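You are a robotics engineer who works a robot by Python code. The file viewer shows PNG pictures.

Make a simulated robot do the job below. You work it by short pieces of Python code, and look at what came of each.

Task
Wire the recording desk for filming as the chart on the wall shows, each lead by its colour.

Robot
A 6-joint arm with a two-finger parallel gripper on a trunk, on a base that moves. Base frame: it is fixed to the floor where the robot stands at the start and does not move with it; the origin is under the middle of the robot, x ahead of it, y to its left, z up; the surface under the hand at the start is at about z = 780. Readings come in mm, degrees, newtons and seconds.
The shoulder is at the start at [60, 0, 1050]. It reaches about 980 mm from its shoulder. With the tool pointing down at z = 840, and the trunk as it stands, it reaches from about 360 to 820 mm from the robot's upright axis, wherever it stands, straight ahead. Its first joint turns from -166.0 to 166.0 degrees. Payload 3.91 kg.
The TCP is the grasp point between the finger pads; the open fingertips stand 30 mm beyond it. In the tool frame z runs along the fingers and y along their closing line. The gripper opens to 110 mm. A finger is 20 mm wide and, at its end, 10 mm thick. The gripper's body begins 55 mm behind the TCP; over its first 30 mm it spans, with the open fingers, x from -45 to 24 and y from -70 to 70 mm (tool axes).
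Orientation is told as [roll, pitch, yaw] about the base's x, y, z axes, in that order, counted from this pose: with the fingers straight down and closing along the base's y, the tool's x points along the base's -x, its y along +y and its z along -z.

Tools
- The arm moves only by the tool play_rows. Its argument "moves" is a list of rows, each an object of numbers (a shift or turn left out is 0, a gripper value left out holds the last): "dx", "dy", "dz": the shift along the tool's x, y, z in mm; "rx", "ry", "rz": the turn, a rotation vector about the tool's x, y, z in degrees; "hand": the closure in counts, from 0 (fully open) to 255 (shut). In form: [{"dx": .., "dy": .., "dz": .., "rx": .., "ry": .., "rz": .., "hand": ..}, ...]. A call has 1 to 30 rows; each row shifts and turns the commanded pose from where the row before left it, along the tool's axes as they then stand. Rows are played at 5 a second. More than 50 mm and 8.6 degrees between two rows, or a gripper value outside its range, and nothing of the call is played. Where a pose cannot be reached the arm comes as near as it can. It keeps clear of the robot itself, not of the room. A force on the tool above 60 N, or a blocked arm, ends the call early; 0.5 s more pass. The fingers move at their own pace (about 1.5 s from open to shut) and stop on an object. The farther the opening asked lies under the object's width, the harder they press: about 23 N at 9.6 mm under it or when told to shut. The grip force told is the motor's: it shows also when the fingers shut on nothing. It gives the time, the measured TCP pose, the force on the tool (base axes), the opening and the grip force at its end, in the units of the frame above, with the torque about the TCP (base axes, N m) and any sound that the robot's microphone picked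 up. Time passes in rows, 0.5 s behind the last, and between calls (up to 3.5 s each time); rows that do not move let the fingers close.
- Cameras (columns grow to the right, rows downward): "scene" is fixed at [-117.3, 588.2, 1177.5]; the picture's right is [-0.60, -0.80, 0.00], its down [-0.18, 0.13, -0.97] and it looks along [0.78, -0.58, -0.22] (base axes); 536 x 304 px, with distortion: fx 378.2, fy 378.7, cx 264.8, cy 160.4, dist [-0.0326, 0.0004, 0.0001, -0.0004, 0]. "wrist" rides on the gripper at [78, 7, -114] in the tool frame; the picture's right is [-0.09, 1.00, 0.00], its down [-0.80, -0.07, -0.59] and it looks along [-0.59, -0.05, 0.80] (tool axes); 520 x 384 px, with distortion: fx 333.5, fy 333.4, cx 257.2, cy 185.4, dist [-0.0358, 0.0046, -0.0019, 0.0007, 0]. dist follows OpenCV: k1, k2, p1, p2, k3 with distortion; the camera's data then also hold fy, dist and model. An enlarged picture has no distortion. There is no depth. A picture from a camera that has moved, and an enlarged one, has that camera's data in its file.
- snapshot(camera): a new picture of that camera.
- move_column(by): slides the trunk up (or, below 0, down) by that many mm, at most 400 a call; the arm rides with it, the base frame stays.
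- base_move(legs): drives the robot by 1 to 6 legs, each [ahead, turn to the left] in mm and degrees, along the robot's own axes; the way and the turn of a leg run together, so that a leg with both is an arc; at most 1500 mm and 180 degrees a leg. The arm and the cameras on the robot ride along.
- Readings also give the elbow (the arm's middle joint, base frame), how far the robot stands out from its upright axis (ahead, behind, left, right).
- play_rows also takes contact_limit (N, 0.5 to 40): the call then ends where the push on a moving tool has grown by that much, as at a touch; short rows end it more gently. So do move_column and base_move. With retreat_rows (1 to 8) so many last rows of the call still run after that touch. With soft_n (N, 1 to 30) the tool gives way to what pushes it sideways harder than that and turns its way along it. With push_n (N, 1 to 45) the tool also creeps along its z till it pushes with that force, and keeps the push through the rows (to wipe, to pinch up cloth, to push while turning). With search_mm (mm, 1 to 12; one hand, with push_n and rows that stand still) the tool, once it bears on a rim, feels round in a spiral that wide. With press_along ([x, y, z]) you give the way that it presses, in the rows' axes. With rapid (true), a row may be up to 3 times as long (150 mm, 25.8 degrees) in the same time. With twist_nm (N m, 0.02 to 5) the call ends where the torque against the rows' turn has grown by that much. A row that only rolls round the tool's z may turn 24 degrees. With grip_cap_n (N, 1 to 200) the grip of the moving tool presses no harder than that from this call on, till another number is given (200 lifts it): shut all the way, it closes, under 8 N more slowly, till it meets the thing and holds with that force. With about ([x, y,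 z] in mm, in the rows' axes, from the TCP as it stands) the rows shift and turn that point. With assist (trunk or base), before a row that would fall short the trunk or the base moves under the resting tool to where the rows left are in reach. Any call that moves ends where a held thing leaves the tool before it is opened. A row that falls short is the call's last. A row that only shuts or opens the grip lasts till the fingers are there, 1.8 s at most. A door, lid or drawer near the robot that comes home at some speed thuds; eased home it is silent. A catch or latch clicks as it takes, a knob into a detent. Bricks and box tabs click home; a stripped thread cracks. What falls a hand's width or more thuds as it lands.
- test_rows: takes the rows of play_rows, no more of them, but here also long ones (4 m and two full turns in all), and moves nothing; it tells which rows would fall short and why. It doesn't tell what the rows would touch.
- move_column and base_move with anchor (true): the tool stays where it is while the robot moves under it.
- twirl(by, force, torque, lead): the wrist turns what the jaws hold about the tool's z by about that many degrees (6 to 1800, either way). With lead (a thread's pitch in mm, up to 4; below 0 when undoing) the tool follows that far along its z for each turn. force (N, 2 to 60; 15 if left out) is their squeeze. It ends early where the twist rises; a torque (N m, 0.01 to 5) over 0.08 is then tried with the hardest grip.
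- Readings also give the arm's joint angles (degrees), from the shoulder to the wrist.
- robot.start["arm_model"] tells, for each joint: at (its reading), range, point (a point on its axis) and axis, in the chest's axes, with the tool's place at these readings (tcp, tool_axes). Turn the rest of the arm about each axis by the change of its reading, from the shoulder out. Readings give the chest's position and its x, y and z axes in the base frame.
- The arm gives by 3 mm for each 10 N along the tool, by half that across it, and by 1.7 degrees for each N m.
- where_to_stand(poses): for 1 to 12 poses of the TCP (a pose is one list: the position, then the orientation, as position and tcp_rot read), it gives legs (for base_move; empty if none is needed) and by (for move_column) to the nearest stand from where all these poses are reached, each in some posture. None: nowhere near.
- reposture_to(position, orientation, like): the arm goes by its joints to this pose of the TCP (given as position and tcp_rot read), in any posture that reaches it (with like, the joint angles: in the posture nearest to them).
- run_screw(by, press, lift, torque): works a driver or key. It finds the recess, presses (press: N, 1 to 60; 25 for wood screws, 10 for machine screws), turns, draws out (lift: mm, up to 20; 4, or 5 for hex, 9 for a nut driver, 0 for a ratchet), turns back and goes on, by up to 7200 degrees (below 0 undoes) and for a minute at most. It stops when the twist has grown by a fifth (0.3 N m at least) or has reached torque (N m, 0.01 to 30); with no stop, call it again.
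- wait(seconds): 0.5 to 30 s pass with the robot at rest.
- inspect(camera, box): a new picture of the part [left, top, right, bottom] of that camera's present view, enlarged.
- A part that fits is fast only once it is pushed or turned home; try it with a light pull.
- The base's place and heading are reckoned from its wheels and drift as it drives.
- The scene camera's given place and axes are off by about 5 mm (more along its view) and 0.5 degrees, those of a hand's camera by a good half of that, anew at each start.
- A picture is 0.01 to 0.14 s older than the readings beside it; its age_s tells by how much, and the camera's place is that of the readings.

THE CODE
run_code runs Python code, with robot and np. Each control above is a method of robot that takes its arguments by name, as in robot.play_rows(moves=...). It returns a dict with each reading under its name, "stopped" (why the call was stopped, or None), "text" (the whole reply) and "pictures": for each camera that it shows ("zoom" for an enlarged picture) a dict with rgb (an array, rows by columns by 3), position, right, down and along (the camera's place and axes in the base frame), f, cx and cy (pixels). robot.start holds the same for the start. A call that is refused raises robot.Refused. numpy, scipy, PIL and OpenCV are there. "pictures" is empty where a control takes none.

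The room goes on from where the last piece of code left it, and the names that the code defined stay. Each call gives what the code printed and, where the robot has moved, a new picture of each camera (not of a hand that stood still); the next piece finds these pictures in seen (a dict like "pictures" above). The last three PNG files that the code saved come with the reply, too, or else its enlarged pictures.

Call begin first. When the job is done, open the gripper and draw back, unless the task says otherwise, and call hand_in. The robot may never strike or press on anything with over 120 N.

Request:
begin()

```text
The code runs in /workdir/runs/start0.
time_s: 0.0
position: [415.2, -124.3, 1106.1]
tcp_rot: [0.0, 0.0, 0.0]
wrist_force: [0.6, -0.1, 1.0]
ft_torque: [-0.02, -0.01, -0.02]
width: 109.7
grip_force: 0.0
joint angles: [19.3, -0.8, 0.0, 118.6, 0.0, 62.2, -19.3]
elbow: [91.3, -12.2, 1449.2]
trunk travel left (down, up): [-475.0, 135.0]
robot x, y, heading: [3.4, -1.7, -0.2]
stands out: [468.0, 260.0, 263.0, 263.0]
chest position: [-0.0, -0.2, 1049.8]
chest axes: [[1.0, 0.0, -0.0001], [0.0, 1.0, 0.0], [0.0001, 0.0, 1.0]]
at 0 s; pictures: scene, wrist
```

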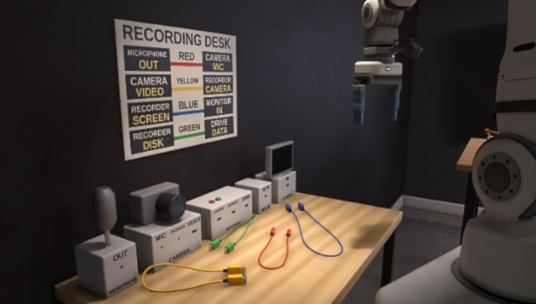

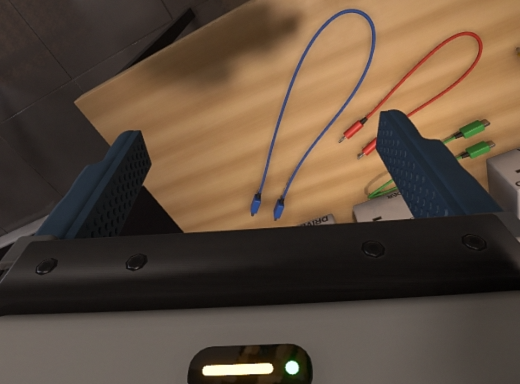

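```python
import json
print(robot.start.keys())
print(robot.start['text'])
print(robot.start['arm_model'])
for k,p in robot.start['pictures'].items():
    print(k,{a:b for a,b in p.items() if a!='rgb'})
r=robot.inspect(camera='scene',box=[105,10,245,170])
r=robot.inspect(camera='scene',box=[60,170,210,304])
r=robot.inspect(camera='scene',box=[180,130,350,280])
```

```text
dict_keys(['stopped', 'text', 'time_s', 'position', 'tcp_rot', 'wrist_force', 'ft_torque', 'width', 'grip_force', 'joint angles', 'elbow', 'trunk travel left (down, up)', 'robot x, y, heading', 'stands out', 'chest position', 'chest axes', 'pictures', 'arm_model'])
time_s: 0.0
position: [415.2, -124.3, 1106.1]
tcp_rot: [0.0, 0.0, 0.0]
wrist_force: [0.6, -0.1, 1.0]
ft_torque: [-0.02, -0.01, -0.02]
width: 109.7
grip_force: 0.0
joint angles: [19.3, -0.8, 0.0, 118.6, 0.0, 62.2, -19.3]
elbow: [91.3, -12.2, 1449.2]
trunk travel left (down, up): [-475.0, 135.0]
robot x, y, heading: [3.4, -1.7, -0.2]
stands out: [468.0, 260.0, 263.0, 263.0]
chest position: [-0.0, -0.2, 1049.8]
chest axes: [[1.0, 0.0, -0.0001], [0.0, 1.0, 0.0], [0.0001, 0.0, 1.0]]
{'at': [19.33, -0.77, 0.0, 118.58, -0.03, 62.17, -19.29], 'range': [[-164.0, 164.0], [-84.0, 118.0], [0.0, 0.0], [2.0, 147.0], [-164.0, 164.0], [-115.0, 115.0], [-172.0, 172.0]], 'point': [[60.0, 0.0, -159.8], [59.9, 0.0, 0.2], [58.4, 0.5, 120.1], [90.5, -10.8, 400.6], [206.0, -51.3, 378.8], [416.0, -124.9, 261.5], [416.0, -125.0, 191.5]], 'axis': [[0.0001, 0.0, -1.0], [0.331, 0.9436, 0.0], [0.0, 0.0, 0.0], [0.331, 0.9436, 0.0], [0.8347, -0.2928, -0.4665], [0.3308, 0.9437, -0.0004], [0.0002, -0.0005, -1.0]], 'slides': [False, False, False, False, False, False, False], 'tcp': [416.0, -125.0, 56.5], 'tool_axes': [[-1.0, 0.0004, -0.0002], [0.0004, 1.0, -0.0005], [0.0002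, -0.0005, -1.0]]}
scene {'position': array([-117.3,  588.2, 1177.5]), 'right': array([-0.6, -0.8,  0. ]), 'down': array([-0.1798,  0.1349, -0.9744]), 'along': array([ 0.7795, -0.5847, -0.2247]), 'f': 378.2, 'cx': 264.8, 'cy': 160.4, 'fy': 378.7, 'dist': array([-0.0326,  0.0004,  0.0001, -0.0004,  0.    ]), 'model': 'radial', 'age_s': 0.092}
wrist {'position': array([ 338.3, -118.5, 1220.1]), 'right': array([8.770e-02, 9.962e-01, 6.000e-04]), 'down': array([ 0.8015, -0.0709,  0.5938]), 'along': array([ 0.5915, -0.0516, -0.8046]), 'f': 333.5, 'cx': 257.2, 'cy': 185.4, 'fy': 333.4, 'dist': array([-0.0358,  0.0046, -0.0019,  0.0007,  0.    ]), 'model': 'radial', 'age_s': 0.039}
at 0 s; pictures: 002_zoom.png, 003_zoom.png, 004_zoom.png
```

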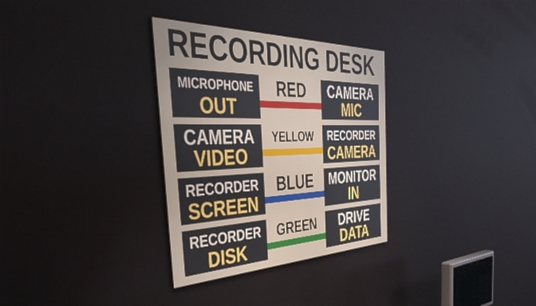

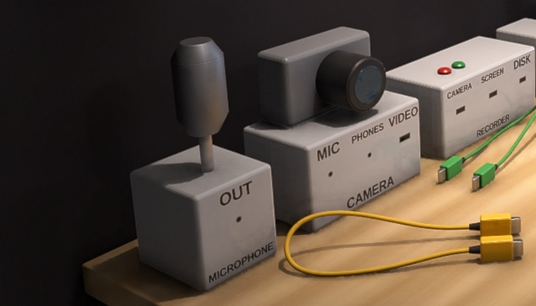

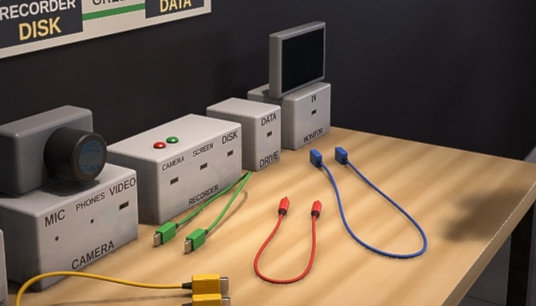

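```python
import cv2
from scipy.spatial.transform import Rotation as Rot
from PIL import Image, ImageDraw
np.set_printoptions(precision=2,suppress=True,linewidth=150)
def camK(p):
    K=np.array([[p['f'],0,p['cx']],[0,p.get('fy',p['f']),p['cy']],[0,0,1.]])
    d=np.array(p.get('dist',np.zeros(5)),float) if p.get('dist',None) is not None else np.zeros(5)
    return K,d
def camR(p): return np.array([p['right'],p['down'],p['along']],float).T
def ray(p,u,v):
    K,d=camK(p)
    n=cv2.undistortPoints(np.array([[[u,v]]],float),K,d)[0,0]
    r=camR(p)@np.array([n[0],n[1],1.]); return np.array(p['position'],float),r/np.linalg.norm(r)
def onz(p,u,v,z):
    o,r=ray(p,u,v); return o+r*(z-o[2])/r[2]
def onplane(p,u,v,P,n):
    o,r=ray(p,u,v); return o+r*np.dot(np.array(P)-o,n)/np.dot(r,n)
def proj(p,X):
    K,d=camK(p); X=np.atleast_2d(np.array(X,float))
    c=(X-np.array(p['position']))@camR(p)
    uv,_=cv2.projectPoints(c,np.zeros(3),np.zeros(3),K,d); return uv[:,0,:]
def tri(obs):
    A=np.zeros((3,3));b=np.zeros(3);rs=[]
    for p,u,v in obs:
        o,r=ray(p,u,v);M=np.eye(3)-np.outer(r,r);A+=M;b+=M@o;rs.append((o,M))
    X=np.linalg.solve(A,b); return X,[float(np.round(np.linalg.norm(M@(X-o)),2)) for o,M in rs]
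S0=robot.start['pictures']['scene'];W0=robot.start['pictures']['wrist']
for n,(u,v) in dict(mic_fl=(106,298),mic_fr=(139,283),cam_fl=(153,271),cam_fr=(201,247),rec_fl=(212,241),rec_fr=(253,218),drv_fl=(259,215),drv_fr=(271,208),mon_fl=(277,204),mon_fr=(296,193),tablec=(402,212),tabl2=(55,286),y1=(237,270),y2=(237,280),g1=(215,245),g2=(229,249),r1=(273,232),r2=(288,233),b1=(289,208),b2=(301,207)).items():
    print(n,onz(S0,u,v,780))
for n,(u,v) in dict(b1=(256,205),b2=(279,208),r1=(352,130),r2=(368,149),g1=(473,129),g2=(480,150),corner=(75,101)).items():
    print(n,onz(W0,u,v,785))
```

```text
mic_fl [543.5  454.33 780.  ]
mic_fr [558.38 388.17 780.  ]
cam_fl [586.96 349.   780.  ]
cam_fr [627.67 216.92 780.  ]
rec_fl [641.03 180.07 780.  ]
rec_fr [704.17  13.61 780.  ]
drv_fl [712.75 -13.55 780.  ]
drv_fr [737.88 -76.74 780.  ]
mon_fl [ 755.04 -113.74  780.  ]
mon_fr [ 802.95 -234.97  780.  ]
tablec [ 477.64 -364.09  780.  ]
tabl2 [643.07 523.64 780.  ]
y1 [487.01 207.05 780.  ]
y2 [454.05 228.3  780.  ]
g1 [617.35 185.18 780.  ]
g2 [579.47 169.55 780.  ]
r1 [594.3   28.06 780.  ]
r2 [566.32   1.28 780.  ]
b1 [ 705.12 -120.32  780.  ]
b2 [ 689.77 -155.29  780.  ]
b1 [ 699.15 -152.06  785.  ]
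b2 [ 709.26 -113.53  785.  ]
r1 [571.01  -0.92 785.  ]
r2 [605.13  25.74 785.  ]
g1 [584.42 176.46 785.  ]
g2 [621.79 197.9  785.  ]
corner [ 492.05 -384.48  785.  ]
at 0 s; pictures: none, as the robot has not moved
```

```python
R0=np.diag([-1.,1,-1])
def rpy2R(r): return Rot.from_euler('xyz',r,degrees=True).as_matrix()@R0
def R2rpy(R): return Rot.from_matrix(R@R0.T).as_euler('xyz',degrees=True)
ST={'r':robot.start,'hand':0}
def upd(r): ST['r']=r; return r
def pose():
    r=ST['r']; return np.array(r['position'],float),rpy2R(r['tcp_rot'])
def brief(r):
    print('t',r['time_s'],'pos',r['position'],'rot',r['tcp_rot'],'F',r['wrist_force'],'T',r['ft_torque'],'w',r['width'],'gf',r['grip_force'],'stop',r['stopped'])
    for l in r['text'].split('\n'):
        if any(k in l.lower() for k in ('sound','click','thud','short','heard')): print('   !',l)
def mkrows(p0,Ra,p1,Rb,step=40,astep=7,n=None):
    rv=Rot.from_matrix(Ra.T@Rb).as_rotvec()
    if n is None: n=max(1,int(np.ceil(np.linalg.norm(p1-p0)/step)),int(np.ceil(np.degrees(np.linalg.norm(rv))/astep)))
    rows=[];Rc=Ra.copy();d=(p1-p0)/n;dR=Rot.from_rotvec(rv/n).as_matrix()
    for i in range(n):
        t=Rc.T@d;a=np.degrees(rv/n)
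        rows.append(dict(dx=float(t[0]),dy=float(t[1]),dz=float(t[2]),rx=float(a[0]),ry=float(a[1]),rz=float(a[2])))
        Rc=Rc@dR
    return rows
def play(rows,**k):
    r=upd(robot.play_rows(moves=rows,**k)); return r
def goto(p,R,step=40,astep=7,quiet=False,**k):
    p0,Ra=pose()
    if np.shape(R)==(3,): R=rpy2R(R)
    rows=mkrows(p0,Ra,np.array(p,float),R,step,astep)
    while rows:
        r=play(rows[:30],**k);rows=rows[30:]
        if r['stopped']: break
    if not quiet or r['stopped']: brief(r)
    return r
def snap(c='wrist'): return robot.snapshot(camera=c)['pictures'][c]
def zoom(box,c='wrist'): return robot.inspect(camera=c,box=[int(b) for b in box])['pictures']['zoom']
def save(img,name): Image.fromarray(np.ascontiguousarray(img)).save(name)
r=goto([520,-60,1020],[0,0,20])
print(r['text'])
```

```text
t 1.4 pos [520.4, -59.6, 1020.6] rot [-0.2, 0.2, 19.9] F [0.1, -0.6, 1.7] T [-0.01, 0.03, -0.01] w 109.7 gf 0.1 stop None
time_s: 1.4
position: [520.4, -59.6, 1020.6]
tcp_rot: [-0.2, 0.2, 19.9]
wrist_force: [0.1, -0.6, 1.7]
ft_torque: [-0.01, 0.03, -0.01]
width: 109.7
grip_force: 0.1
joint angles: [7.3, 16.5, 0.0, 111.4, -0.3, 52.2, -27.0]
elbow: [208.1, -18.3, 1423.0]
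joints allow a turn about the tool's z of: [200.0, -140.0]
trunk travel left (down, up): [-475.0, 135.0]
robot x, y, heading: [3.4, -1.7, -0.2]
stands out: [571.0, 260.0, 263.0, 263.0]
chest position: [-0.1, -0.2, 1049.9]
chest axes: [[1.0, 0.0, 0.0], [0.0, 1.0, 0.0], [0.0, 0.0, 1.0]]
at 1 s; pictures: scene, wrist
```

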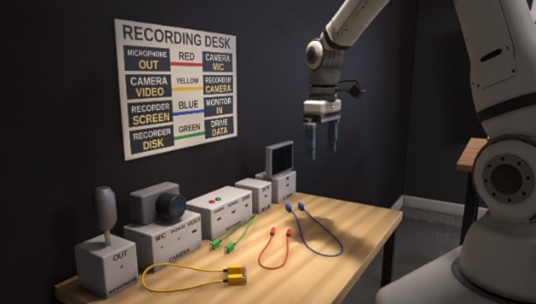

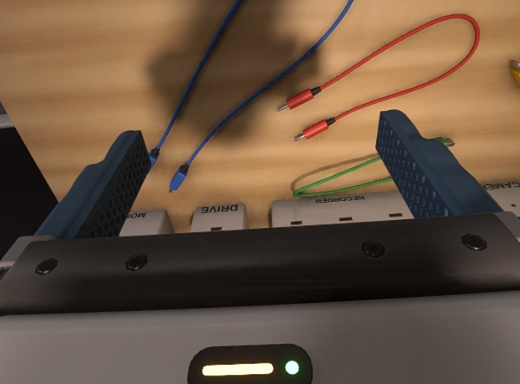

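```python
PSI=20.7
def Dm(psi=None):
    return Rot.from_euler('z',PSI if psi is None else psi,degrees=True).as_matrix()
def B(u,v,z): return Dm()@np.array([u,v,z],float)
def D(p): return Dm().T@np.array(p,float)
V={}
for name,v in (('mon',-430),('drv',-290),('rec',-150),('cam',50),('mic',190)):
    goto(B(560,v,915),[0,-30,PSI])
    V[name]=snap()
def up(p,s=2):
    return cv2.resize(p['rgb'][::-1,::-1],None,fx=s,fy=s,interpolation=cv2.INTER_CUBIC)
save(np.vstack([up(V['mon'])[280:],up(V['drv'])[280:]]),'a.png')
save(np.vstack([up(V['rec'])[280:],up(V['cam'])[280:]]),'b.png')
```

```text
t 3.2 pos [677.4, -206.4, 915.6] rot [0.4, -30.1, 20.4] F [-0.1, -0.8, 0.2] T [0.0, -0.01, -0.04] w 109.7 gf 0.1 stop None
t 4.5 pos [621.6, -71.2, 912.7] rot [-0.2, -29.9, 21.1] F [-0.4, 0.7, -0.1] T [0.04, -0.02, 0.06] w 109.7 gf 0.1 stop None
t 5.9 pos [577.6, 58.4, 913.2] rot [-0.1, -29.8, 20.5] F [0.1, -0.4, -0.1] T [0.01, -0.03, 0.01] w 109.7 gf 0.0 stop None
t 7.5 pos [532.4, 179.7, 917.2] rot [0.6, -30.2, 20.7] F [0.4, -0.4, -0.2] T [0.02, -0.02, 0.01] w 109.7 gf 0.0 stop None
   ! out of reach, approached as far as the arm can: row 4 (row 4: joint 4 at its end (1 is at the shoulder); short by 31.0 mm and 0.0 degrees)
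t 8.2 pos [530.3, 186.2, 918.0] rot [0.8, -30.0, 20.5] F [-1.0, 0.7, 0.1] T [0.01, 0.01, 0.02] w 109.7 gf 0.1 stop None
   ! out of reach, approached as far as the arm can: row 1 (row 1: joint 4 at its end (1 is at the shoulder); short by 27.0 mm and 0.0 degrees)
at 8 s; pictures: scene, wrist, a.png, b.png
```

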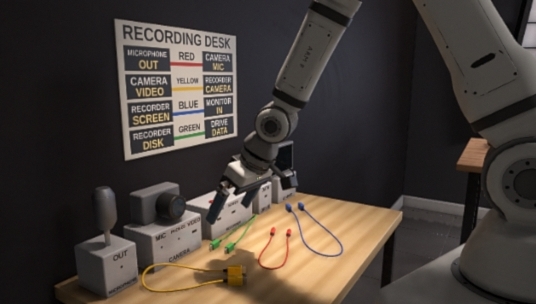

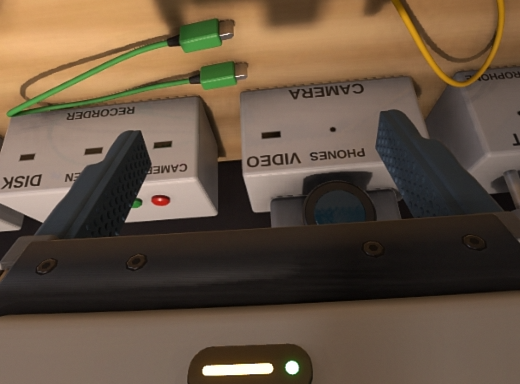

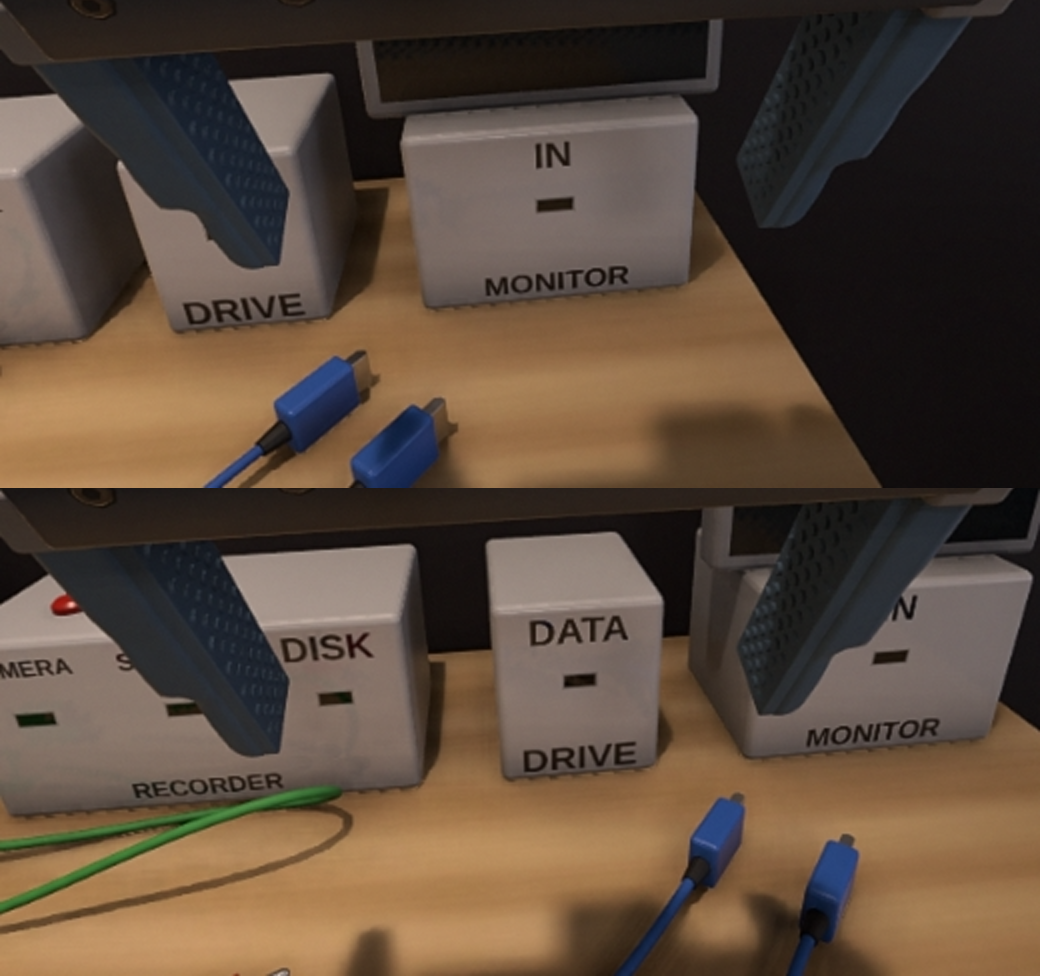

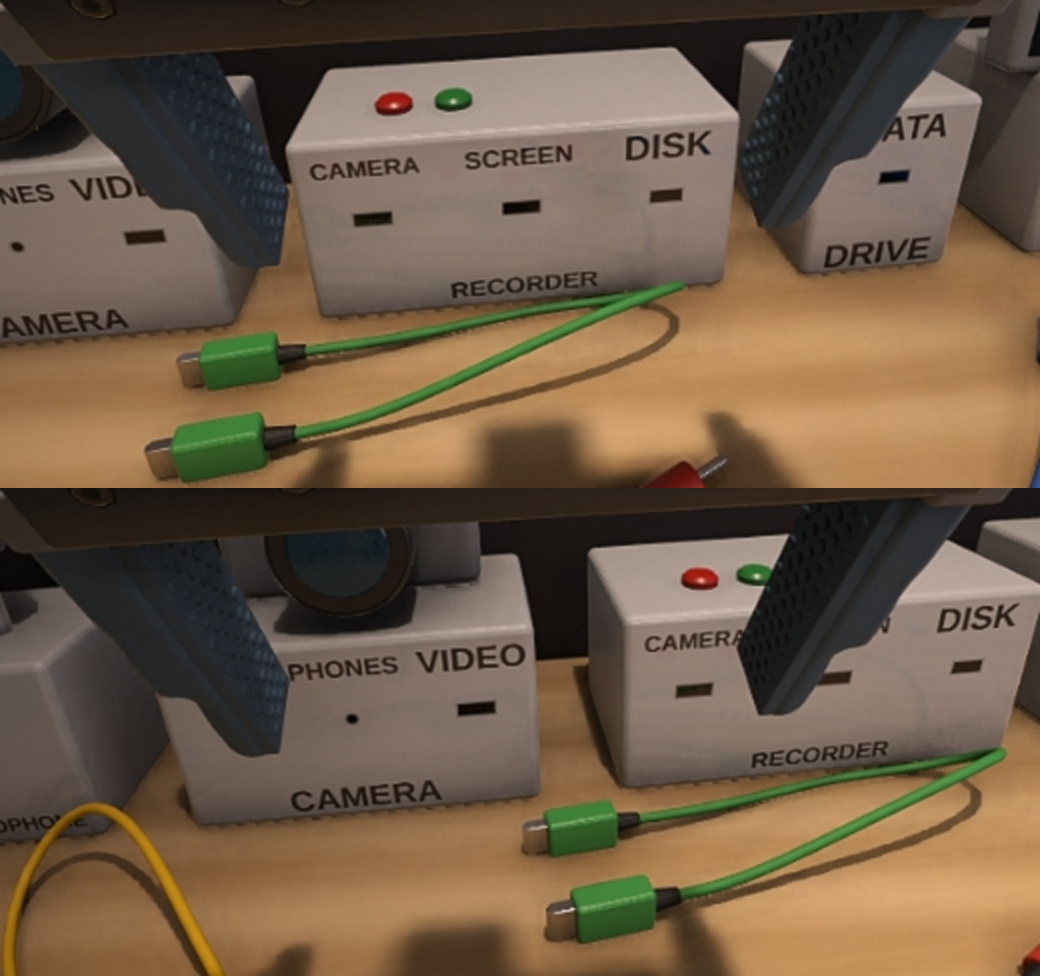

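```python
z1=zoom([160,5,270,100]); 
z2=zoom([240,115,300,155])
z3=zoom([205,250,265,295],'scene')
save(z1['rgb'][::-1,::-1],'a.png');save(z2['rgb'][::-1,::-1],'b.png');save(z3['rgb'],'c.png')
print({k:v for k,v in z1.items() if k!='rgb'},z1['rgb'].shape)
```

```text
{'position': array([411. , 147.3, 977.5]), 'right': array([-0.29,  0.96,  0.06]), 'down': array([0.4 , 0.07, 0.91]), 'along': array([ 0.87,  0.28, -0.4 ]), 'f': 1326.2, 'cx': 430.2, 'cy': 724.9, 'age_s': 0.044} (385, 520, 3)
at 8 s; pictures: a.png, b.png, c.png
```

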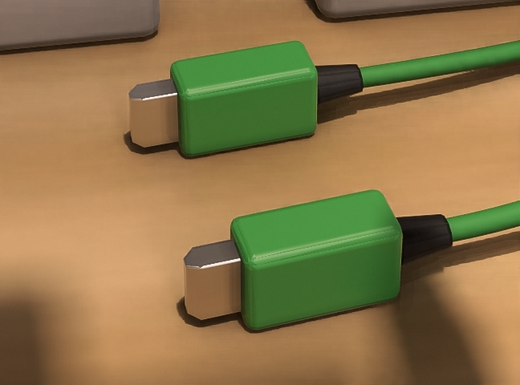

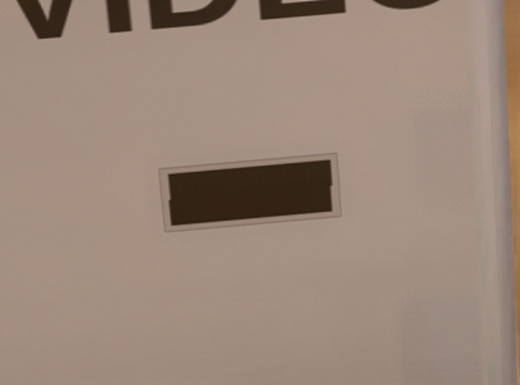

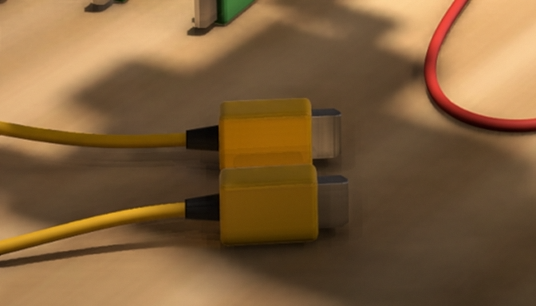

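```python
print(ST['r']['text'])
AM=robot.start['arm_model']
def fk(q,chest=(0,0,1050.)):
    T=np.eye(4);pts=[]
    for i in range(7):
        a=np.array(AM['axis'][i],float);p=np.array(AM['point'][i],float)
        pts.append(T[:3,:3]@p+T[:3,3]+chest)
        if np.linalg.norm(a)<.5: continue
        Ri=Rot.from_rotvec(a/np.linalg.norm(a)*np.radians(q[i]-AM['at'][i])).as_matrix()
        Ti=np.eye(4);Ti[:3,:3]=Ri;Ti[:3,3]=p-Ri@p;T=T@Ti
    return T[:3,:3]@np.array(AM['tcp'])+T[:3,3]+chest,T[:3,:3]@np.array(AM['tool_axes']).T,pts
p,R,pts=fk(ST['r']['joint angles']);print(p,R2rpy(R),np.array(pts))
```

```text
time_s: 8.2
position: [530.3, 186.2, 918.0]
tcp_rot: [0.8, -30.0, 20.5]
wrist_force: [-1.0, 0.7, 0.1]
ft_torque: [0.01, 0.01, 0.02]
width: 109.7
grip_force: 0.1
joint angles: [-21.6, 23.3, 0.0, 128.1, 163.5, 1.3, -162.6]
elbow: [237.9, 71.1, 1401.1]
out of reach, approached as far as the arm can: row 1 (row 1: joint 4 at its end (1 is at the shoulder); short by 27.0 mm and 0.0 degrees)
joints allow a turn about the tool's z of: [330.0, -50.0]
trunk travel left (down, up): [-475.0, 135.0]
robot x, y, heading: [3.4, -1.7, -0.2]
stands out: [574.0, 260.0, 263.0, 263.0]
chest position: [0.1, -0.4, 1049.4]
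chest axes: [[1.0, 0.0, -0.0002], [0.0, 1.0, 0.0002], [0.0002, -0.0002, 1.0]]
[529.19 187.16 918.  ] [  0.88 -29.84  20.56] [[  60.      0.    890.2 ]
 [  59.92   -0.06 1050.2 ]
 [ 104.05   17.4  1160.32]
 [ 239.32   70.93 1402.55]
 [ 322.9   104.03 1316.67]
 [ 434.88  148.28 1095.81]
 [ 467.07  161.57 1035.09]]
at 8 s; pictures: none, as the robot has not moved
```

```python
S=snap('scene')
for z in (890,850,800,750):
    print(z,onz(S,378,291,z),onz(S,460,247,z))
print(proj(S,[[60,0,1050],[60,0,890],[60,0,850]]))
z=zoom([330,150,536,304],'scene')
```

```text
890 [156.44 190.43 890.  ] [154.09 -32.28 890.  ]
850 [194.52 135.09 850.  ] [ 191.85 -118.61  850.  ]
800 [242.13  65.92 800.  ] [ 239.05 -226.52  800.  ]
750 [289.73  -3.26 750.  ] [ 286.25 -334.43  750.  ]
[[529.78 169.9 ]
 [512.12 275.32]
 [507.88 299.42]]
at 8 s; pictures: 022_zoom.png
```

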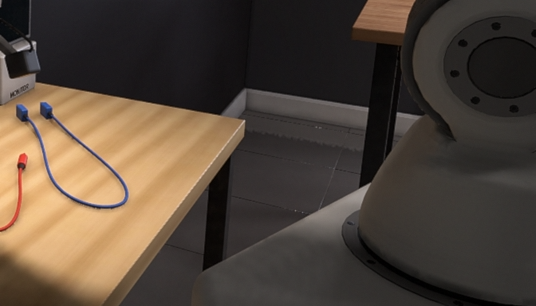

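```python
r=upd(robot.move_column(by=130));brief(r)
r=upd(robot.reposture_to(position=[500,150,1090],orientation=[0,0,20],like=[-20,10,0,115,0,55,0]));brief(r);print(r['joint angles'])
r=upd(robot.move_column(by=-330,anchor=True));brief(r);print(r['text'])
```

```text
t 10.3 pos [529.7, 187.4, 1047.1] rot [0.9, -29.8, 20.6] F [0.9, -0.4, 0.3] T [-0.04, -0.01, -0.02] w 109.7 gf 0.1 stop None
t 14.5 pos [500.3, 150.9, 1090.0] rot [0.0, 0.3, 19.8] F [0.3, 0.1, 0.5] T [-0.05, 0.03, -0.03] w 109.7 gf 0.0 stop None
[-18.8, 21.6, 0.0, 114.5, 0.0, 44.1, -1.0]
t 19.9 pos [500.1, 150.8, 1090.3] rot [0.0, 0.2, 19.9] F [0.5, -0.8, -0.5] T [-0.04, 0.05, 0.01] w 109.7 gf 0.1 stop None
time_s: 19.9
position: [500.1, 150.8, 1090.3]
tcp_rot: [0.0, 0.2, 19.9]
wrist_force: [0.5, -0.8, -0.5]
ft_torque: [-0.04, 0.05, 0.01]
width: 109.7
grip_force: 0.1
joint angles: [-18.8, 8.8, 0.0, 78.4, 0.0, 93.1, -1.0]
elbow: [151.8, 28.2, 1236.9]
trunk travel left (down, up): [-273.0, 337.0]
robot x, y, heading: [3.4, -1.7, -0.2]
stands out: [550.0, 260.0, 263.0, 263.0]
chest position: [-0.8, -0.2, 848.4]
chest axes: [[1.0, 0.0, 0.0], [0.0, 1.0, 0.0], [0.0, 0.0, 1.0]]
at 20 s; pictures: scene, wrist
```

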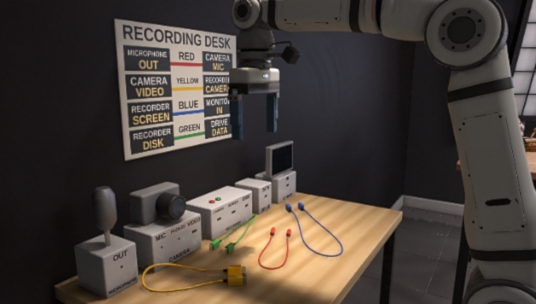

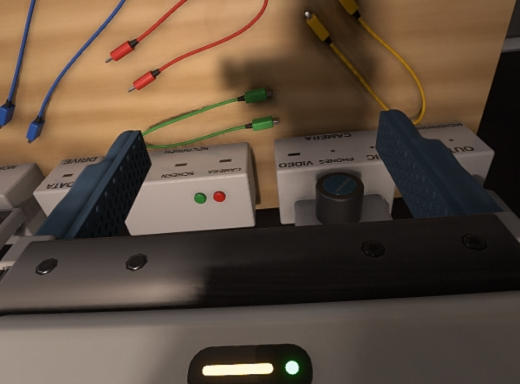

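```python
from scipy.optimize import least_squares
def ik(p,R,q0=None):
    ch=np.array(ST['r']['chest position'],float)
    if np.shape(R)==(3,): R=rpy2R(R)
    q0=np.array(ST['r']['joint angles'] if q0 is None else q0,float);idx=[0,1,3,4,5,6]
    def f(x):
        q=q0.copy();q[idx]=x;pp,RR,_=fk(q,ch)
        return np.r_[pp-p,200*Rot.from_matrix(RR@R.T).as_rotvec()]
    s=least_squares(f,q0[idx]);q=q0.copy();q[idx]=s.x
    return q,np.linalg.norm(s.fun)
def uv(X,Y): return 519-(X-.5)/2,383-(Y+280-.5)/2
obs=dict(IN=[('mon',555,205),('drv',890,169)],DATA=[('drv',580,193),('rec',894,177)],DISK=[('drv',335,210),('rec',665,196),('cam',967,178)],CAMERA=[('drv',36,231),('rec',373,219),('cam',693,202)],VIDEO=[('rec',145,237),('cam',476,221)],PHONES=[('rec',17,246),('cam',352,231)])
P={}
for k,o in obs.items():
    X,e=tri([(V[a],*uv(x,y)) for a,x,y in o]);P[k]=X;print(k,X,D(X),e)
for v in (-430,-290,-150,0,100,200):
    for u in (500,560,640):
        print(u,v,ik(B(u,v,850),[0,-30,PSI],[0,20,0,110,0,40,0]))
goto(B(570,70,915),[0,-30,PSI]);V['cam']=snap()
goto(B(570,190,915),[0,-30,PSI]);V['mic']=snap()
save(np.vstack([up(V['cam'])[280:],up(V['mic'])[280:]]),'a.png')
```

```text
IN [ 786.89 -183.48  830.86] [ 671.24 -449.79  830.86] [0.58, 0.58]
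DATA [742.16 -57.18 829.51] [ 674.04 -315.82  829.51] [0.18, 0.18]
DISK [703.14  36.28 831.29] [ 670.57 -214.61  831.29] [0.53, 0.98, 0.8]
CAMERA [660.35 148.37 831.44] [670.17 -94.62 831.44] [0.41, 0.58, 0.71]
VIDEO [626.2  231.08 832.59] [667.46  -5.18 832.59] [0.57, 0.57]
PHONES [608.07 277.03 833.21] [666.74  44.2  833.21] [0.67, 0.67]
500 -430 (array([ 29.36,  24.74,   0.  ,  98.03,  34.66,  42.38, -73.02]), np.float64(1.2901941389886064e-13))
560 -430 (array([ 24.76,  30.  ,   0.  ,  89.38,  31.45,  43.08, -65.42]), np.float64(8.788557536320732e-11))
640 -430 (array([ 19.59,  38.3 ,   0.  ,  74.99,  26.63,  46.16, -55.44]), np.float64(5.541732984293456e-12))
500 -290 (array([ 17.45,  12.55,   0.  , 116.41,  35.93,  31.75, -65.86]), np.float64(4.59055670492197e-13))
560 -290 (array([ 13.06,  18.56,   0.  , 107.68,  31.53,  32.09, -57.52]), np.float64(2.0836825559820935e-13))
640 -290 (array([  8.44,  27.17,   0.  ,  94.08,  25.35,  34.65, -47.06]), np.float64(4.8105008193704654e-12))
500 -150 (array([ -0.07,   3.79,   0.  , 127.86,  27.66,  22.3 , -43.93]), np.float64(2.5454123659673866e-13))
560 -150 (array([ -2.94,  10.96,   0.  , 118.62,  22.72,  23.26, -36.55]), np.float64(2.18400379516879e-12))
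640 -150 (array([ -5.74,  20.46,   0.  , 104.78,  16.76,  26.59, -28.1 ]), np.float64(2.2218952670950406e-13))
500 0 (array([-24.23,   0.8 ,   0.  , 131.39,  -5.73,  17.94,   8.51]), np.float64(2.2711975318990026e-13))
560 0 (array([-23.7 ,   8.51,   0.  , 121.9 ,  -4.45,  19.68,   6.8 ]), np.float64(1.094841378830932e-10))
640 0 (array([-23.21,  18.41,   0.  , 107.9 ,  -3.11,  23.74,   5.02]), np.float64(3.7765354543653406e-13))
500 100 (array([-40.18,   3.44,   0.  , 128.29, -26.62,  21.84,  41.99]), np.float64(1.062508213263052e-11))
560 100 (array([-37.45,  10.66,   0.  , 119.01, -21.76,  22.86,  34.81]), np.float64(5.119185856147571e-10))
640 100 (array([-34.8 ,  20.21,   0.  , 105.16, -15.97,  26.26,  26.66]), np.float64(2.1558906056759656e-13))
500 200 (array([-53.56,   9.09,   0.  , 121.13, -34.81,  28.36,  60.69]), np.float64(9.041019080347138e-13))
560 200 (array([-49.49,  15.48,   0.  , 112.24, -30.  ,  28.78,  52.3 ]), np.float64(3.1363997393383593e-13))
640 200 (array([-45.33,  24.39,   0.  ,  98.6 , -23.51,  31.48,  42.01]), np.float64(1.9592390606309532e-10))
t 21.5 pos [507.4, 265.7, 917.0] rot [-0.3, -30.1, 20.9] F [0.3, -0.1, -0.8] T [0.02, -0.01, 0.01] w 109.7 gf 0.0 stop None
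t 22.9 pos [465.6, 380.1, 913.9] rot [0.3, -30.2, 20.4] F [0.4, 0.4, 0.4] T [0.0, -0.02, -0.01] w 109.7 gf 0.0 stop None
at 23 s; pictures: scene, wrist, a.png
```

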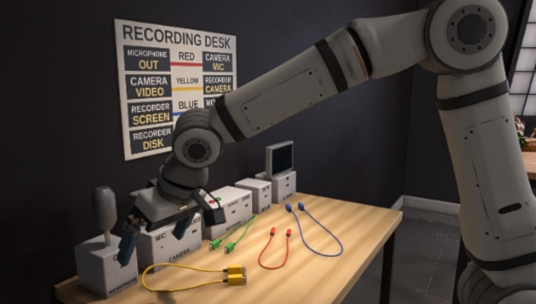

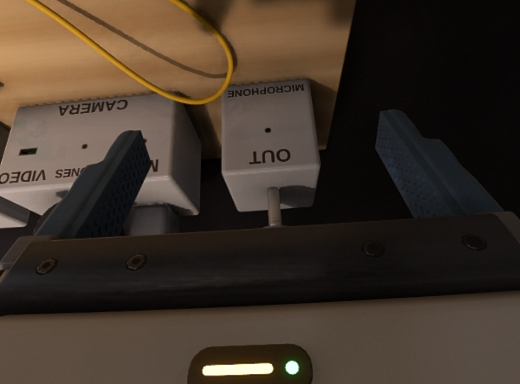

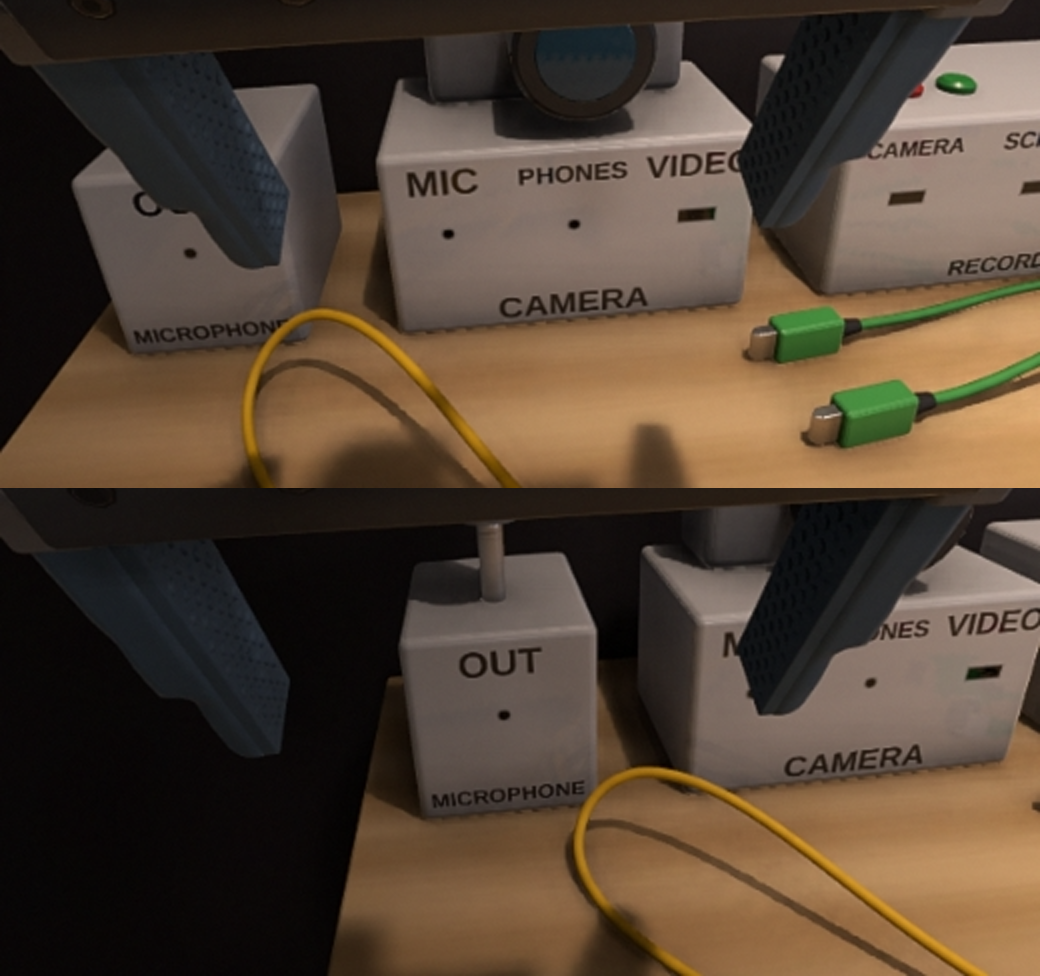

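```python
obs=dict(OUT=[('cam',190,253),('mic',504,227)],PHONES=[('cam',574,224),('mic',870,194)])
for k,o in obs.items():
    X,e=tri([(V[a],*uv(x,y)) for a,x,y in o]);P[k]=X;print(k,X,D(X),e)
P['MIC']=onplane(V['cam'],*uv(448,234),P['PHONES'],B(1,0,0));P['SCREEN']=(P['CAMERA']+P['DISK'])/2
print(D(P['MIC']))
def zoom_at(X,c='wrist',w=None,base=None):
    base=base or snap(c);H,W=base['rgb'].shape[:2]
    u,v=proj(base,X)[0];w=w or W/6;h=w*H/W
    l=int(np.clip(u-w/2,0,W-w));t=int(np.clip(v-h/2,0,H-h))
    return zoom([l,t,l+int(round(w)),t+int(round(h))],c)
def blob(zp,X,name,tolmm=6):
    u,v=proj(zp,X)[0];dist=np.dot(X-zp['position'],zp['along']);s=zp['f']/dist
    g=cv2.GaussianBlur(zp['rgb'].astype(np.float32).max(2),(0,0),1);H,W=g.shape
    if not(0<u<W and 0<v<H): return None
    r=int(14*s);sub=g[max(0,int(v)-r):int(v)+r,max(0,int(u)-r):int(u)+r]
    bg=np.median(sub);m=(g<0.62*bg).astype(np.uint8)
    n,lab,st,ce=cv2.connectedComponentsWithStats(m)
    best=None
    d=(X-zp['position']);d/=np.linalg.norm(d);cs=abs(d@B(1,0,0))/abs(d@zp['along'])
    for i in range(1,n):
        e=np.hypot(*(ce[i]-[u,v]))/s;a=st[i,4]/s**2/cs
        lo,hi=(8,22) if name in('OUT','MIC','PHONES') else (50,100)
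        if st[i,0]==0 or st[i,1]==0 or st[i,0]+st[i,2]>=W or st[i,1]+st[i,3]>=H: continue
        if e<tolmm and lo<a<hi and (best is None or e<best[2]): best=(ce[i][0],ce[i][1],e,a)
    return best
OBS=[]
def collect(names=None):
    b=snap();p,R=pose();out=[]
    for k in names or P:
        u,v=proj(b,P[k])[0]
        if not(15<u<505 and 12<v<222) or np.dot(P[k]-b['position'],b['along'])<50: continue
        zp=zoom_at(P[k],base=b);bl=blob(zp,P[k],k)
        if bl:
            OBS.append(dict(name=k,cam={a:zp[a] for a in zp if a!='rgb'},uv=bl[:2],p=p,R=R,view=len(VIEWS)));out.append((k,round(bl[2],1),round(bl[3])))
    VIEWS.append(b);print(out)
VIEWS=[]
collect()
for (u,v,z,ro,pi,ya) in [(575,170,900,0,-25,-30),(570,90,915,0,-30,0),(575,40,900,10,-20,25),(590,-10,930,0,-5,0),(575,-40,890,-10,-25,-25),(575,-140,900,0,-30,0)]:
    goto(B(u,v,z),[ro,pi,PSI+ya],quiet=True);collect()
brief(ST['r'])
```

```text
OUT [557.46 419.4  830.56] [669.72 195.28 830.56] [0.82, 0.82]
PHONES [612.31 279.09 829.99] [671.43  44.63 829.99] [0.99, 0.99]
[671.43  95.09 828.56]
[('VIDEO', np.float64(3.9), 84), ('PHONES', np.float64(1.1), 16), ('OUT', np.float64(1.3), 16)]
[('VIDEO', np.float64(4.8), 83), ('PHONES', np.float64(1.9), 16), ('OUT', np.float64(2.5), 16), ('MIC', np.float64(2.6), 16)]
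[('CAMERA', np.float64(1.9), 85), ('PHONES', np.float64(1.2), 17), ('MIC', np.float64(1.2), 17)]
[('PHONES', np.float64(2.0), 16), ('OUT', np.float64(2.2), 17), ('MIC', np.float64(2.5), 17)]
[('DISK', np.float64(2.1), 73), ('CAMERA', np.float64(1.9), 85), ('VIDEO', np.float64(2.7), 85), ('PHONES', np.float64(3.3), 16)]
[('DISK', np.float64(3.4), 74), ('CAMERA', np.float64(3.2), 86), ('PHONES', np.float64(3.9), 17), ('SCREEN', np.float64(3.4), 86)]
[('DATA', np.float64(1.3), 78), ('DISK', np.float64(1.6), 74), ('CAMERA', np.float64(1.0), 85), ('VIDEO', np.float64(0.6), 85), ('SCREEN', np.float64(1.3), 85)]
t 32.2 pos [589.5, 73.3, 900.0] rot [-0.3, -30.0, 20.8] F [0.7, 0.3, 0.1] T [0.01, 0.01, 0.02] w 109.7 gf 0.1 stop None
at 32 s; pictures: scene, wrist, 076_zoom.png, 077_zoom.png, 078_zoom.png
```

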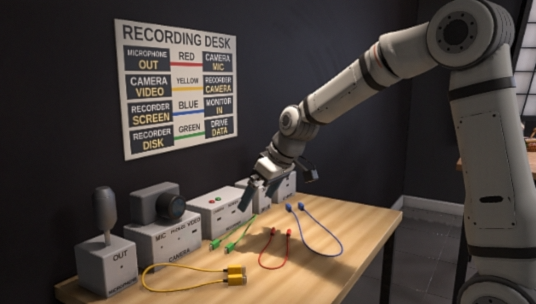

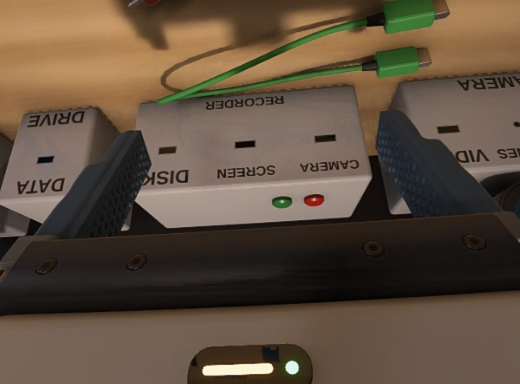

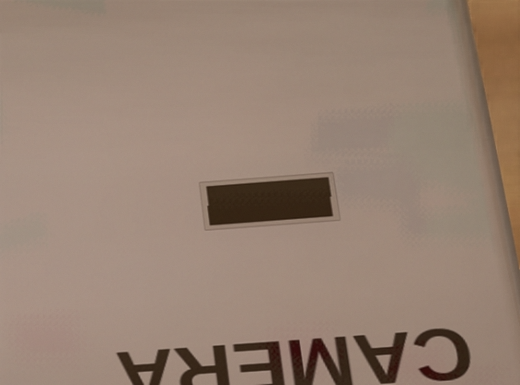

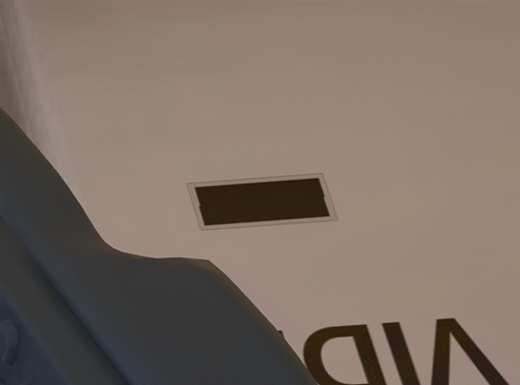

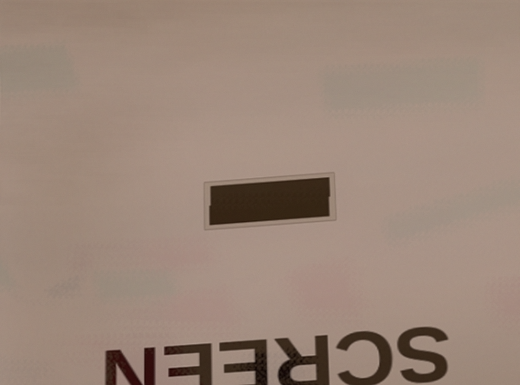

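```python
for (u,v,z,ro,pi,ya) in [(575,-200,900,10,-20,25),(590,-260,930,0,-5,0),(575,-250,900,-10,-25,-25),(575,-320,900,0,-30,0),(575,-410,900,10,-25,25),(585,-440,890,0,-30,0),(590,-420,930,0,-8,-20),(520,-350,1000,0,-12,0),(520,-150,1000,0,-12,0),(520,80,1000,0,-12,0)]:
    goto(B(u,v,z),[ro,pi,PSI+ya],quiet=True);collect()
brief(ST['r'])
```

```text
[('DISK', np.float64(2.6), 77), ('CAMERA', np.float64(2.0), 89), ('VIDEO', np.float64(3.1), 86), ('SCREEN', np.float64(2.3), 87)]
[('IN', np.float64(2.1), 86), ('DATA', np.float64(1.4), 76), ('DISK', np.float64(1.6), 77), ('CAMERA', np.float64(1.9), 87)]
[('IN', np.float64(4.4), 87), ('DATA', np.float64(2.6), 79)]
[('DATA', np.float64(2.9), 77), ('SCREEN', np.float64(2.1), 87)]
[('DATA', np.float64(2.4), 77), ('DISK', np.float64(2.6), 74), ('VIDEO', np.float64(4.3), 83)]
[('IN', np.float64(1.6), 85)]
[('IN', np.float64(2.4), 87), ('DATA', np.float64(2.7), 78)]
[('IN', np.float64(3.0), 86), ('DATA', np.float64(3.1), 76), ('CAMERA', np.float64(2.5), 85)]
[('DISK', np.float64(1.4), 75), ('CAMERA', np.float64(1.3), 86), ('PHONES', np.float64(3.4), 16), ('MIC', np.float64(4.4), 16), ('SCREEN', np.float64(1.3), 86)]
[('VIDEO', np.float64(2.3), 83), ('PHONES', np.float64(1.1), 16), ('OUT', np.float64(1.2), 16), ('MIC', np.float64(1.2), 16), ('SCREEN', np.float64(1.4), 85)]
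t 47.4 pos [455.4, 262.0, 999.9] rot [-0.2, -12.1, 20.9] F [-0.8, 0.4, -1.3] T [0.0, -0.03, 0.0] w 109.7 gf 0.1 stop None
at 47 s; pictures: scene, wrist, 145_zoom.png, 146_zoom.png, 147_zoom.png
```

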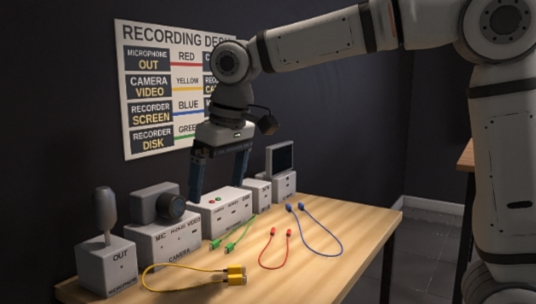

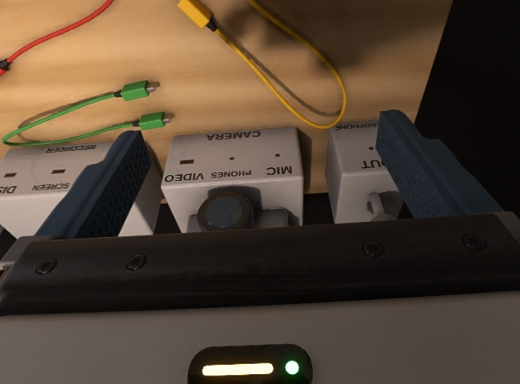

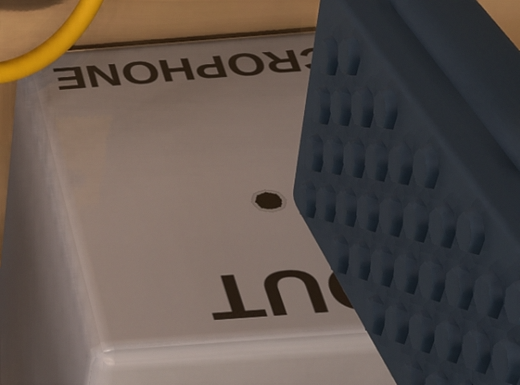

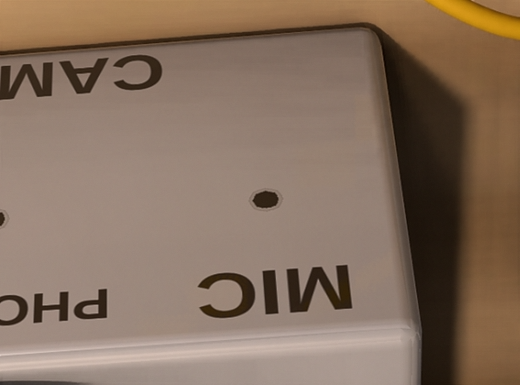

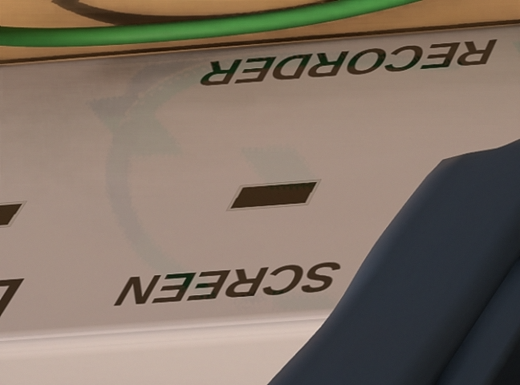

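```python
names=list(P)
def corr(cam,x,R=None):
    # x: 3 shifts and 3 turns, in the camera's own axes
    Rc=camR(cam);c=dict(cam)
    c['position']=np.array(cam['position'])+Rc@x[:3]
    Rn=Rc@Rot.from_rotvec(np.radians(x[3:6])).as_matrix()
    c['right'],c['down'],c['along']=Rn.T
    return c
nv=len(VIEWS)
def res(x,full=False):
    out=[]
    for o in OBS:
        c=corr(o['cam'],x[:6]);X=x[6+3*names.index(o['name']):][:3]
        c=corr(c,x[6+3*len(names)+6*o['view']:][:6])
        d=np.dot(X-c['position'],c['along'])
        out+=list((proj(c,X)[0]-o['uv'])*d/c['f']/0.1)
    if full: return np.array(out)*.1
    w=x[6+3*len(names):].reshape(-1,6)
    return np.r_[out,x[:3]/3,x[3:6]/.3,(w[:,:3]/.3).ravel(),(w[:,3:]/.1).ravel()]
x0=np.r_[np.zeros(6),np.concatenate([P[k] for k in names]),np.zeros(6*nv)]
s=least_squares(res,x0,loss='soft_l1')
cov=np.linalg.inv(s.jac.T@s.jac);sd=np.sqrt(np.diag(cov))
print(s.x[:6],sd[:6],np.std(res(s.x,True)))
for i,k in enumerate(names): print(k,s.x[6+3*i:9+3*i],D(s.x[6+3*i:9+3*i]),sd[6+3*i:9+3*i])
print(s.x[6+3*len(names):].reshape(-1,6))
# reported camera in tool frame
for o in OBS[::8]:
    print(o['R'].T@(o['cam']['position']-o['p']), np.degrees(Rot.from_matrix(o['R'].T@camR(o['cam'])).as_rotvec()))
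```

```text
[-0.96  2.05  2.11  0.02 -0.07 -0.15] [0.61 0.96 0.65 0.1  0.06 0.06] 0.024708920454332445
IN [ 792.01 -182.41  831.85] [ 676.41 -450.59  831.85] [0.72 0.68 0.94]
DATA [743.09 -56.3  832.05] [ 675.22 -315.32  832.05] [0.53 0.66 0.86]
DISK [706.83  36.97 832.25] [ 674.27 -215.26  832.25] [0.53 0.66 0.88]
CAMERA [663.64 148.95 832.24] [673.45 -95.25 832.24] [0.58 0.64 0.91]
VIDEO [631.04 232.79 832.45] [672.59  -5.3  832.45] [0.65 0.62 0.95]
PHONES [613.12 279.28 832.38] [672.25  44.53 832.38] [0.68 0.61 0.95]
OUT [559.35 419.12 832.29] [671.39 194.35 832.29] [0.91 0.61 1.07]
MIC [595.19 325.87 832.37] [671.96  94.45 832.37] [0.72 0.61 0.98]
SCREEN [685.29  93.03 832.2 ] [ 673.93 -155.21  832.2 ] [0.55 0.65 0.91]
[[ 0.13 -0.17 -0.25  0.17 -0.    0.03]
 [-0.12 -0.15  0.23  0.09 -0.02 -0.02]
 [ 0.06  0.08  0.54 -0.06  0.43  0.1 ]
 [-0.25  0.22 -0.07 -0.1  -0.19 -0.05]
 [-0.4   0.23  0.12 -0.2  -0.12  0.02]
 [-0.14 -0.37  0.13  0.18 -0.02 -0.1 ]
 [-0.04  0.04 -0.36 -0.   -0.02  0.05]
 [ 1.2   0.06  0.57 -0.05  0.1   0.05]
 [-0.02  0.14  0.02 -0.09 -0.   -0.04]
 [-0.04 -0.11 -0.    0.08 -0.02  0.01]
 [ 0.01 -0.27  0.16  0.18 -0.06  0.  ]
 [ 0.15 -0.14 -0.    0.17  0.1  -0.04]
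 [-0.01  0.02  0.   -0.01 -0.   -0.  ]
 [ 0.29  0.08  0.07 -0.04  0.27  0.04]
 [-0.24  0.04 -0.47 -0.01 -0.06 -0.03]
 [-0.02  0.13 -0.27 -0.1   0.   -0.04]
 [ 0.17  0.05 -0.29 -0.03  0.01  0.01]]
[  75.44    6.83 -114.11] [-27.61 -30.14  91.43]
[  78.92    5.55 -114.76] [-27.43 -30.34  91.45]
[  79.5     8.93 -114.05] [-27.61 -30.12  91.46]
[  76.28    6.19 -113.71] [-27.73 -30.07  91.43]
[  78.28    7.67 -115.01] [-27.55 -30.1   91.65]
[  76.06    6.01 -114.51] [-27.62 -30.16  91.56]
[  77.36    8.61 -113.52] [-27.59 -30.11  91.54]
[  76.94    6.78 -113.17] [-27.62 -30.19  91.48]
at 47 s; pictures: none, as the robot has not moved
```

```python
XC=s.x[:6].copy()
for i,k in enumerate(names): P[k]=s.x[6+3*i:9+3*i].copy()
PSI=21.14
def rel():
    b=robot.snapshot(camera='wrist');c=b['pictures']['wrist'];p,R=pose()
    print(ST['r']['time_s'],p,ST['r']['tcp_rot'],'cam',c['position'],R.T@(c['position']-p),np.degrees(Rot.from_matrix(R.T@camR(c)).as_rotvec()),[k for k in b if k not in('pictures',)])
rel()
for i in range(2):
    upd(robot.wait(seconds=.5));rel()
print(B(430,60,960))
goto(B(430,60,960),[0,0,PSI]);rel()
for i in range(3):
    upd(robot.wait(seconds=.5));rel()
```

```text
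47.4 [455.4 262.  999.9] [-0.2, -12.1, 20.9] cam [ 360.4  233.4 1094.4] [  76.94    6.78 -113.17] [-27.62 -30.19  91.48] ['stopped', 'text', 'taken']
47.9 [455.5 261.6 999.9] [0.0, -12.1, 20.9] cam [ 360.5  233.2 1095.5] [  76.64    7.36 -114.2 ] [-27.64 -30.25  91.5 ] ['stopped', 'text', 'taken']
48.4 [455.6 261.5 999.9] [0.0, -12.1, 20.9] cam [ 360.5  233.1 1095.5] [  76.74    7.39 -114.22] [-27.64 -30.24  91.49] ['stopped', 'text', 'taken']
[379.42 211.04 960.  ]
t 49.3 pos [379.6, 211.7, 957.8] rot [-0.3, -0.1, 20.9] F [0.1, 0.0, -1.1] T [-0.02, -0.01, 0.01] w 109.7 gf 0.0 stop None
49.3 [379.6 211.7 957.8] [-0.3, -0.1, 20.9] cam [ 305.1  191.6 1073.1] [  76.57    7.19 -115.47] [-27.62 -30.04  91.55] ['stopped', 'text', 'taken']
49.8 [380.1 212.2 957.9] [-0.3, 0.0, 20.9] cam [ 305.5  191.9 1073.3] [  76.93    7.04 -115.44] [-27.46 -30.12  91.46] ['stopped', 'text', 'taken']
50.3 [381.2 212.5 958.8] [-0.3, 0.0, 20.9] cam [ 305.5  192.  1073.3] [  78.03    7.25 -114.54] [-27.47 -30.13  91.46] ['stopped', 'text', 'taken']
50.8 [381.2 212.5 958.8] [-0.3, 0.0, 20.9] cam [ 305.5  192.  1073.3] [  78.03    7.25 -114.54] [-27.48 -30.13  91.45] ['stopped', 'text', 'taken']
at 51 s; pictures: scene, wrist
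```

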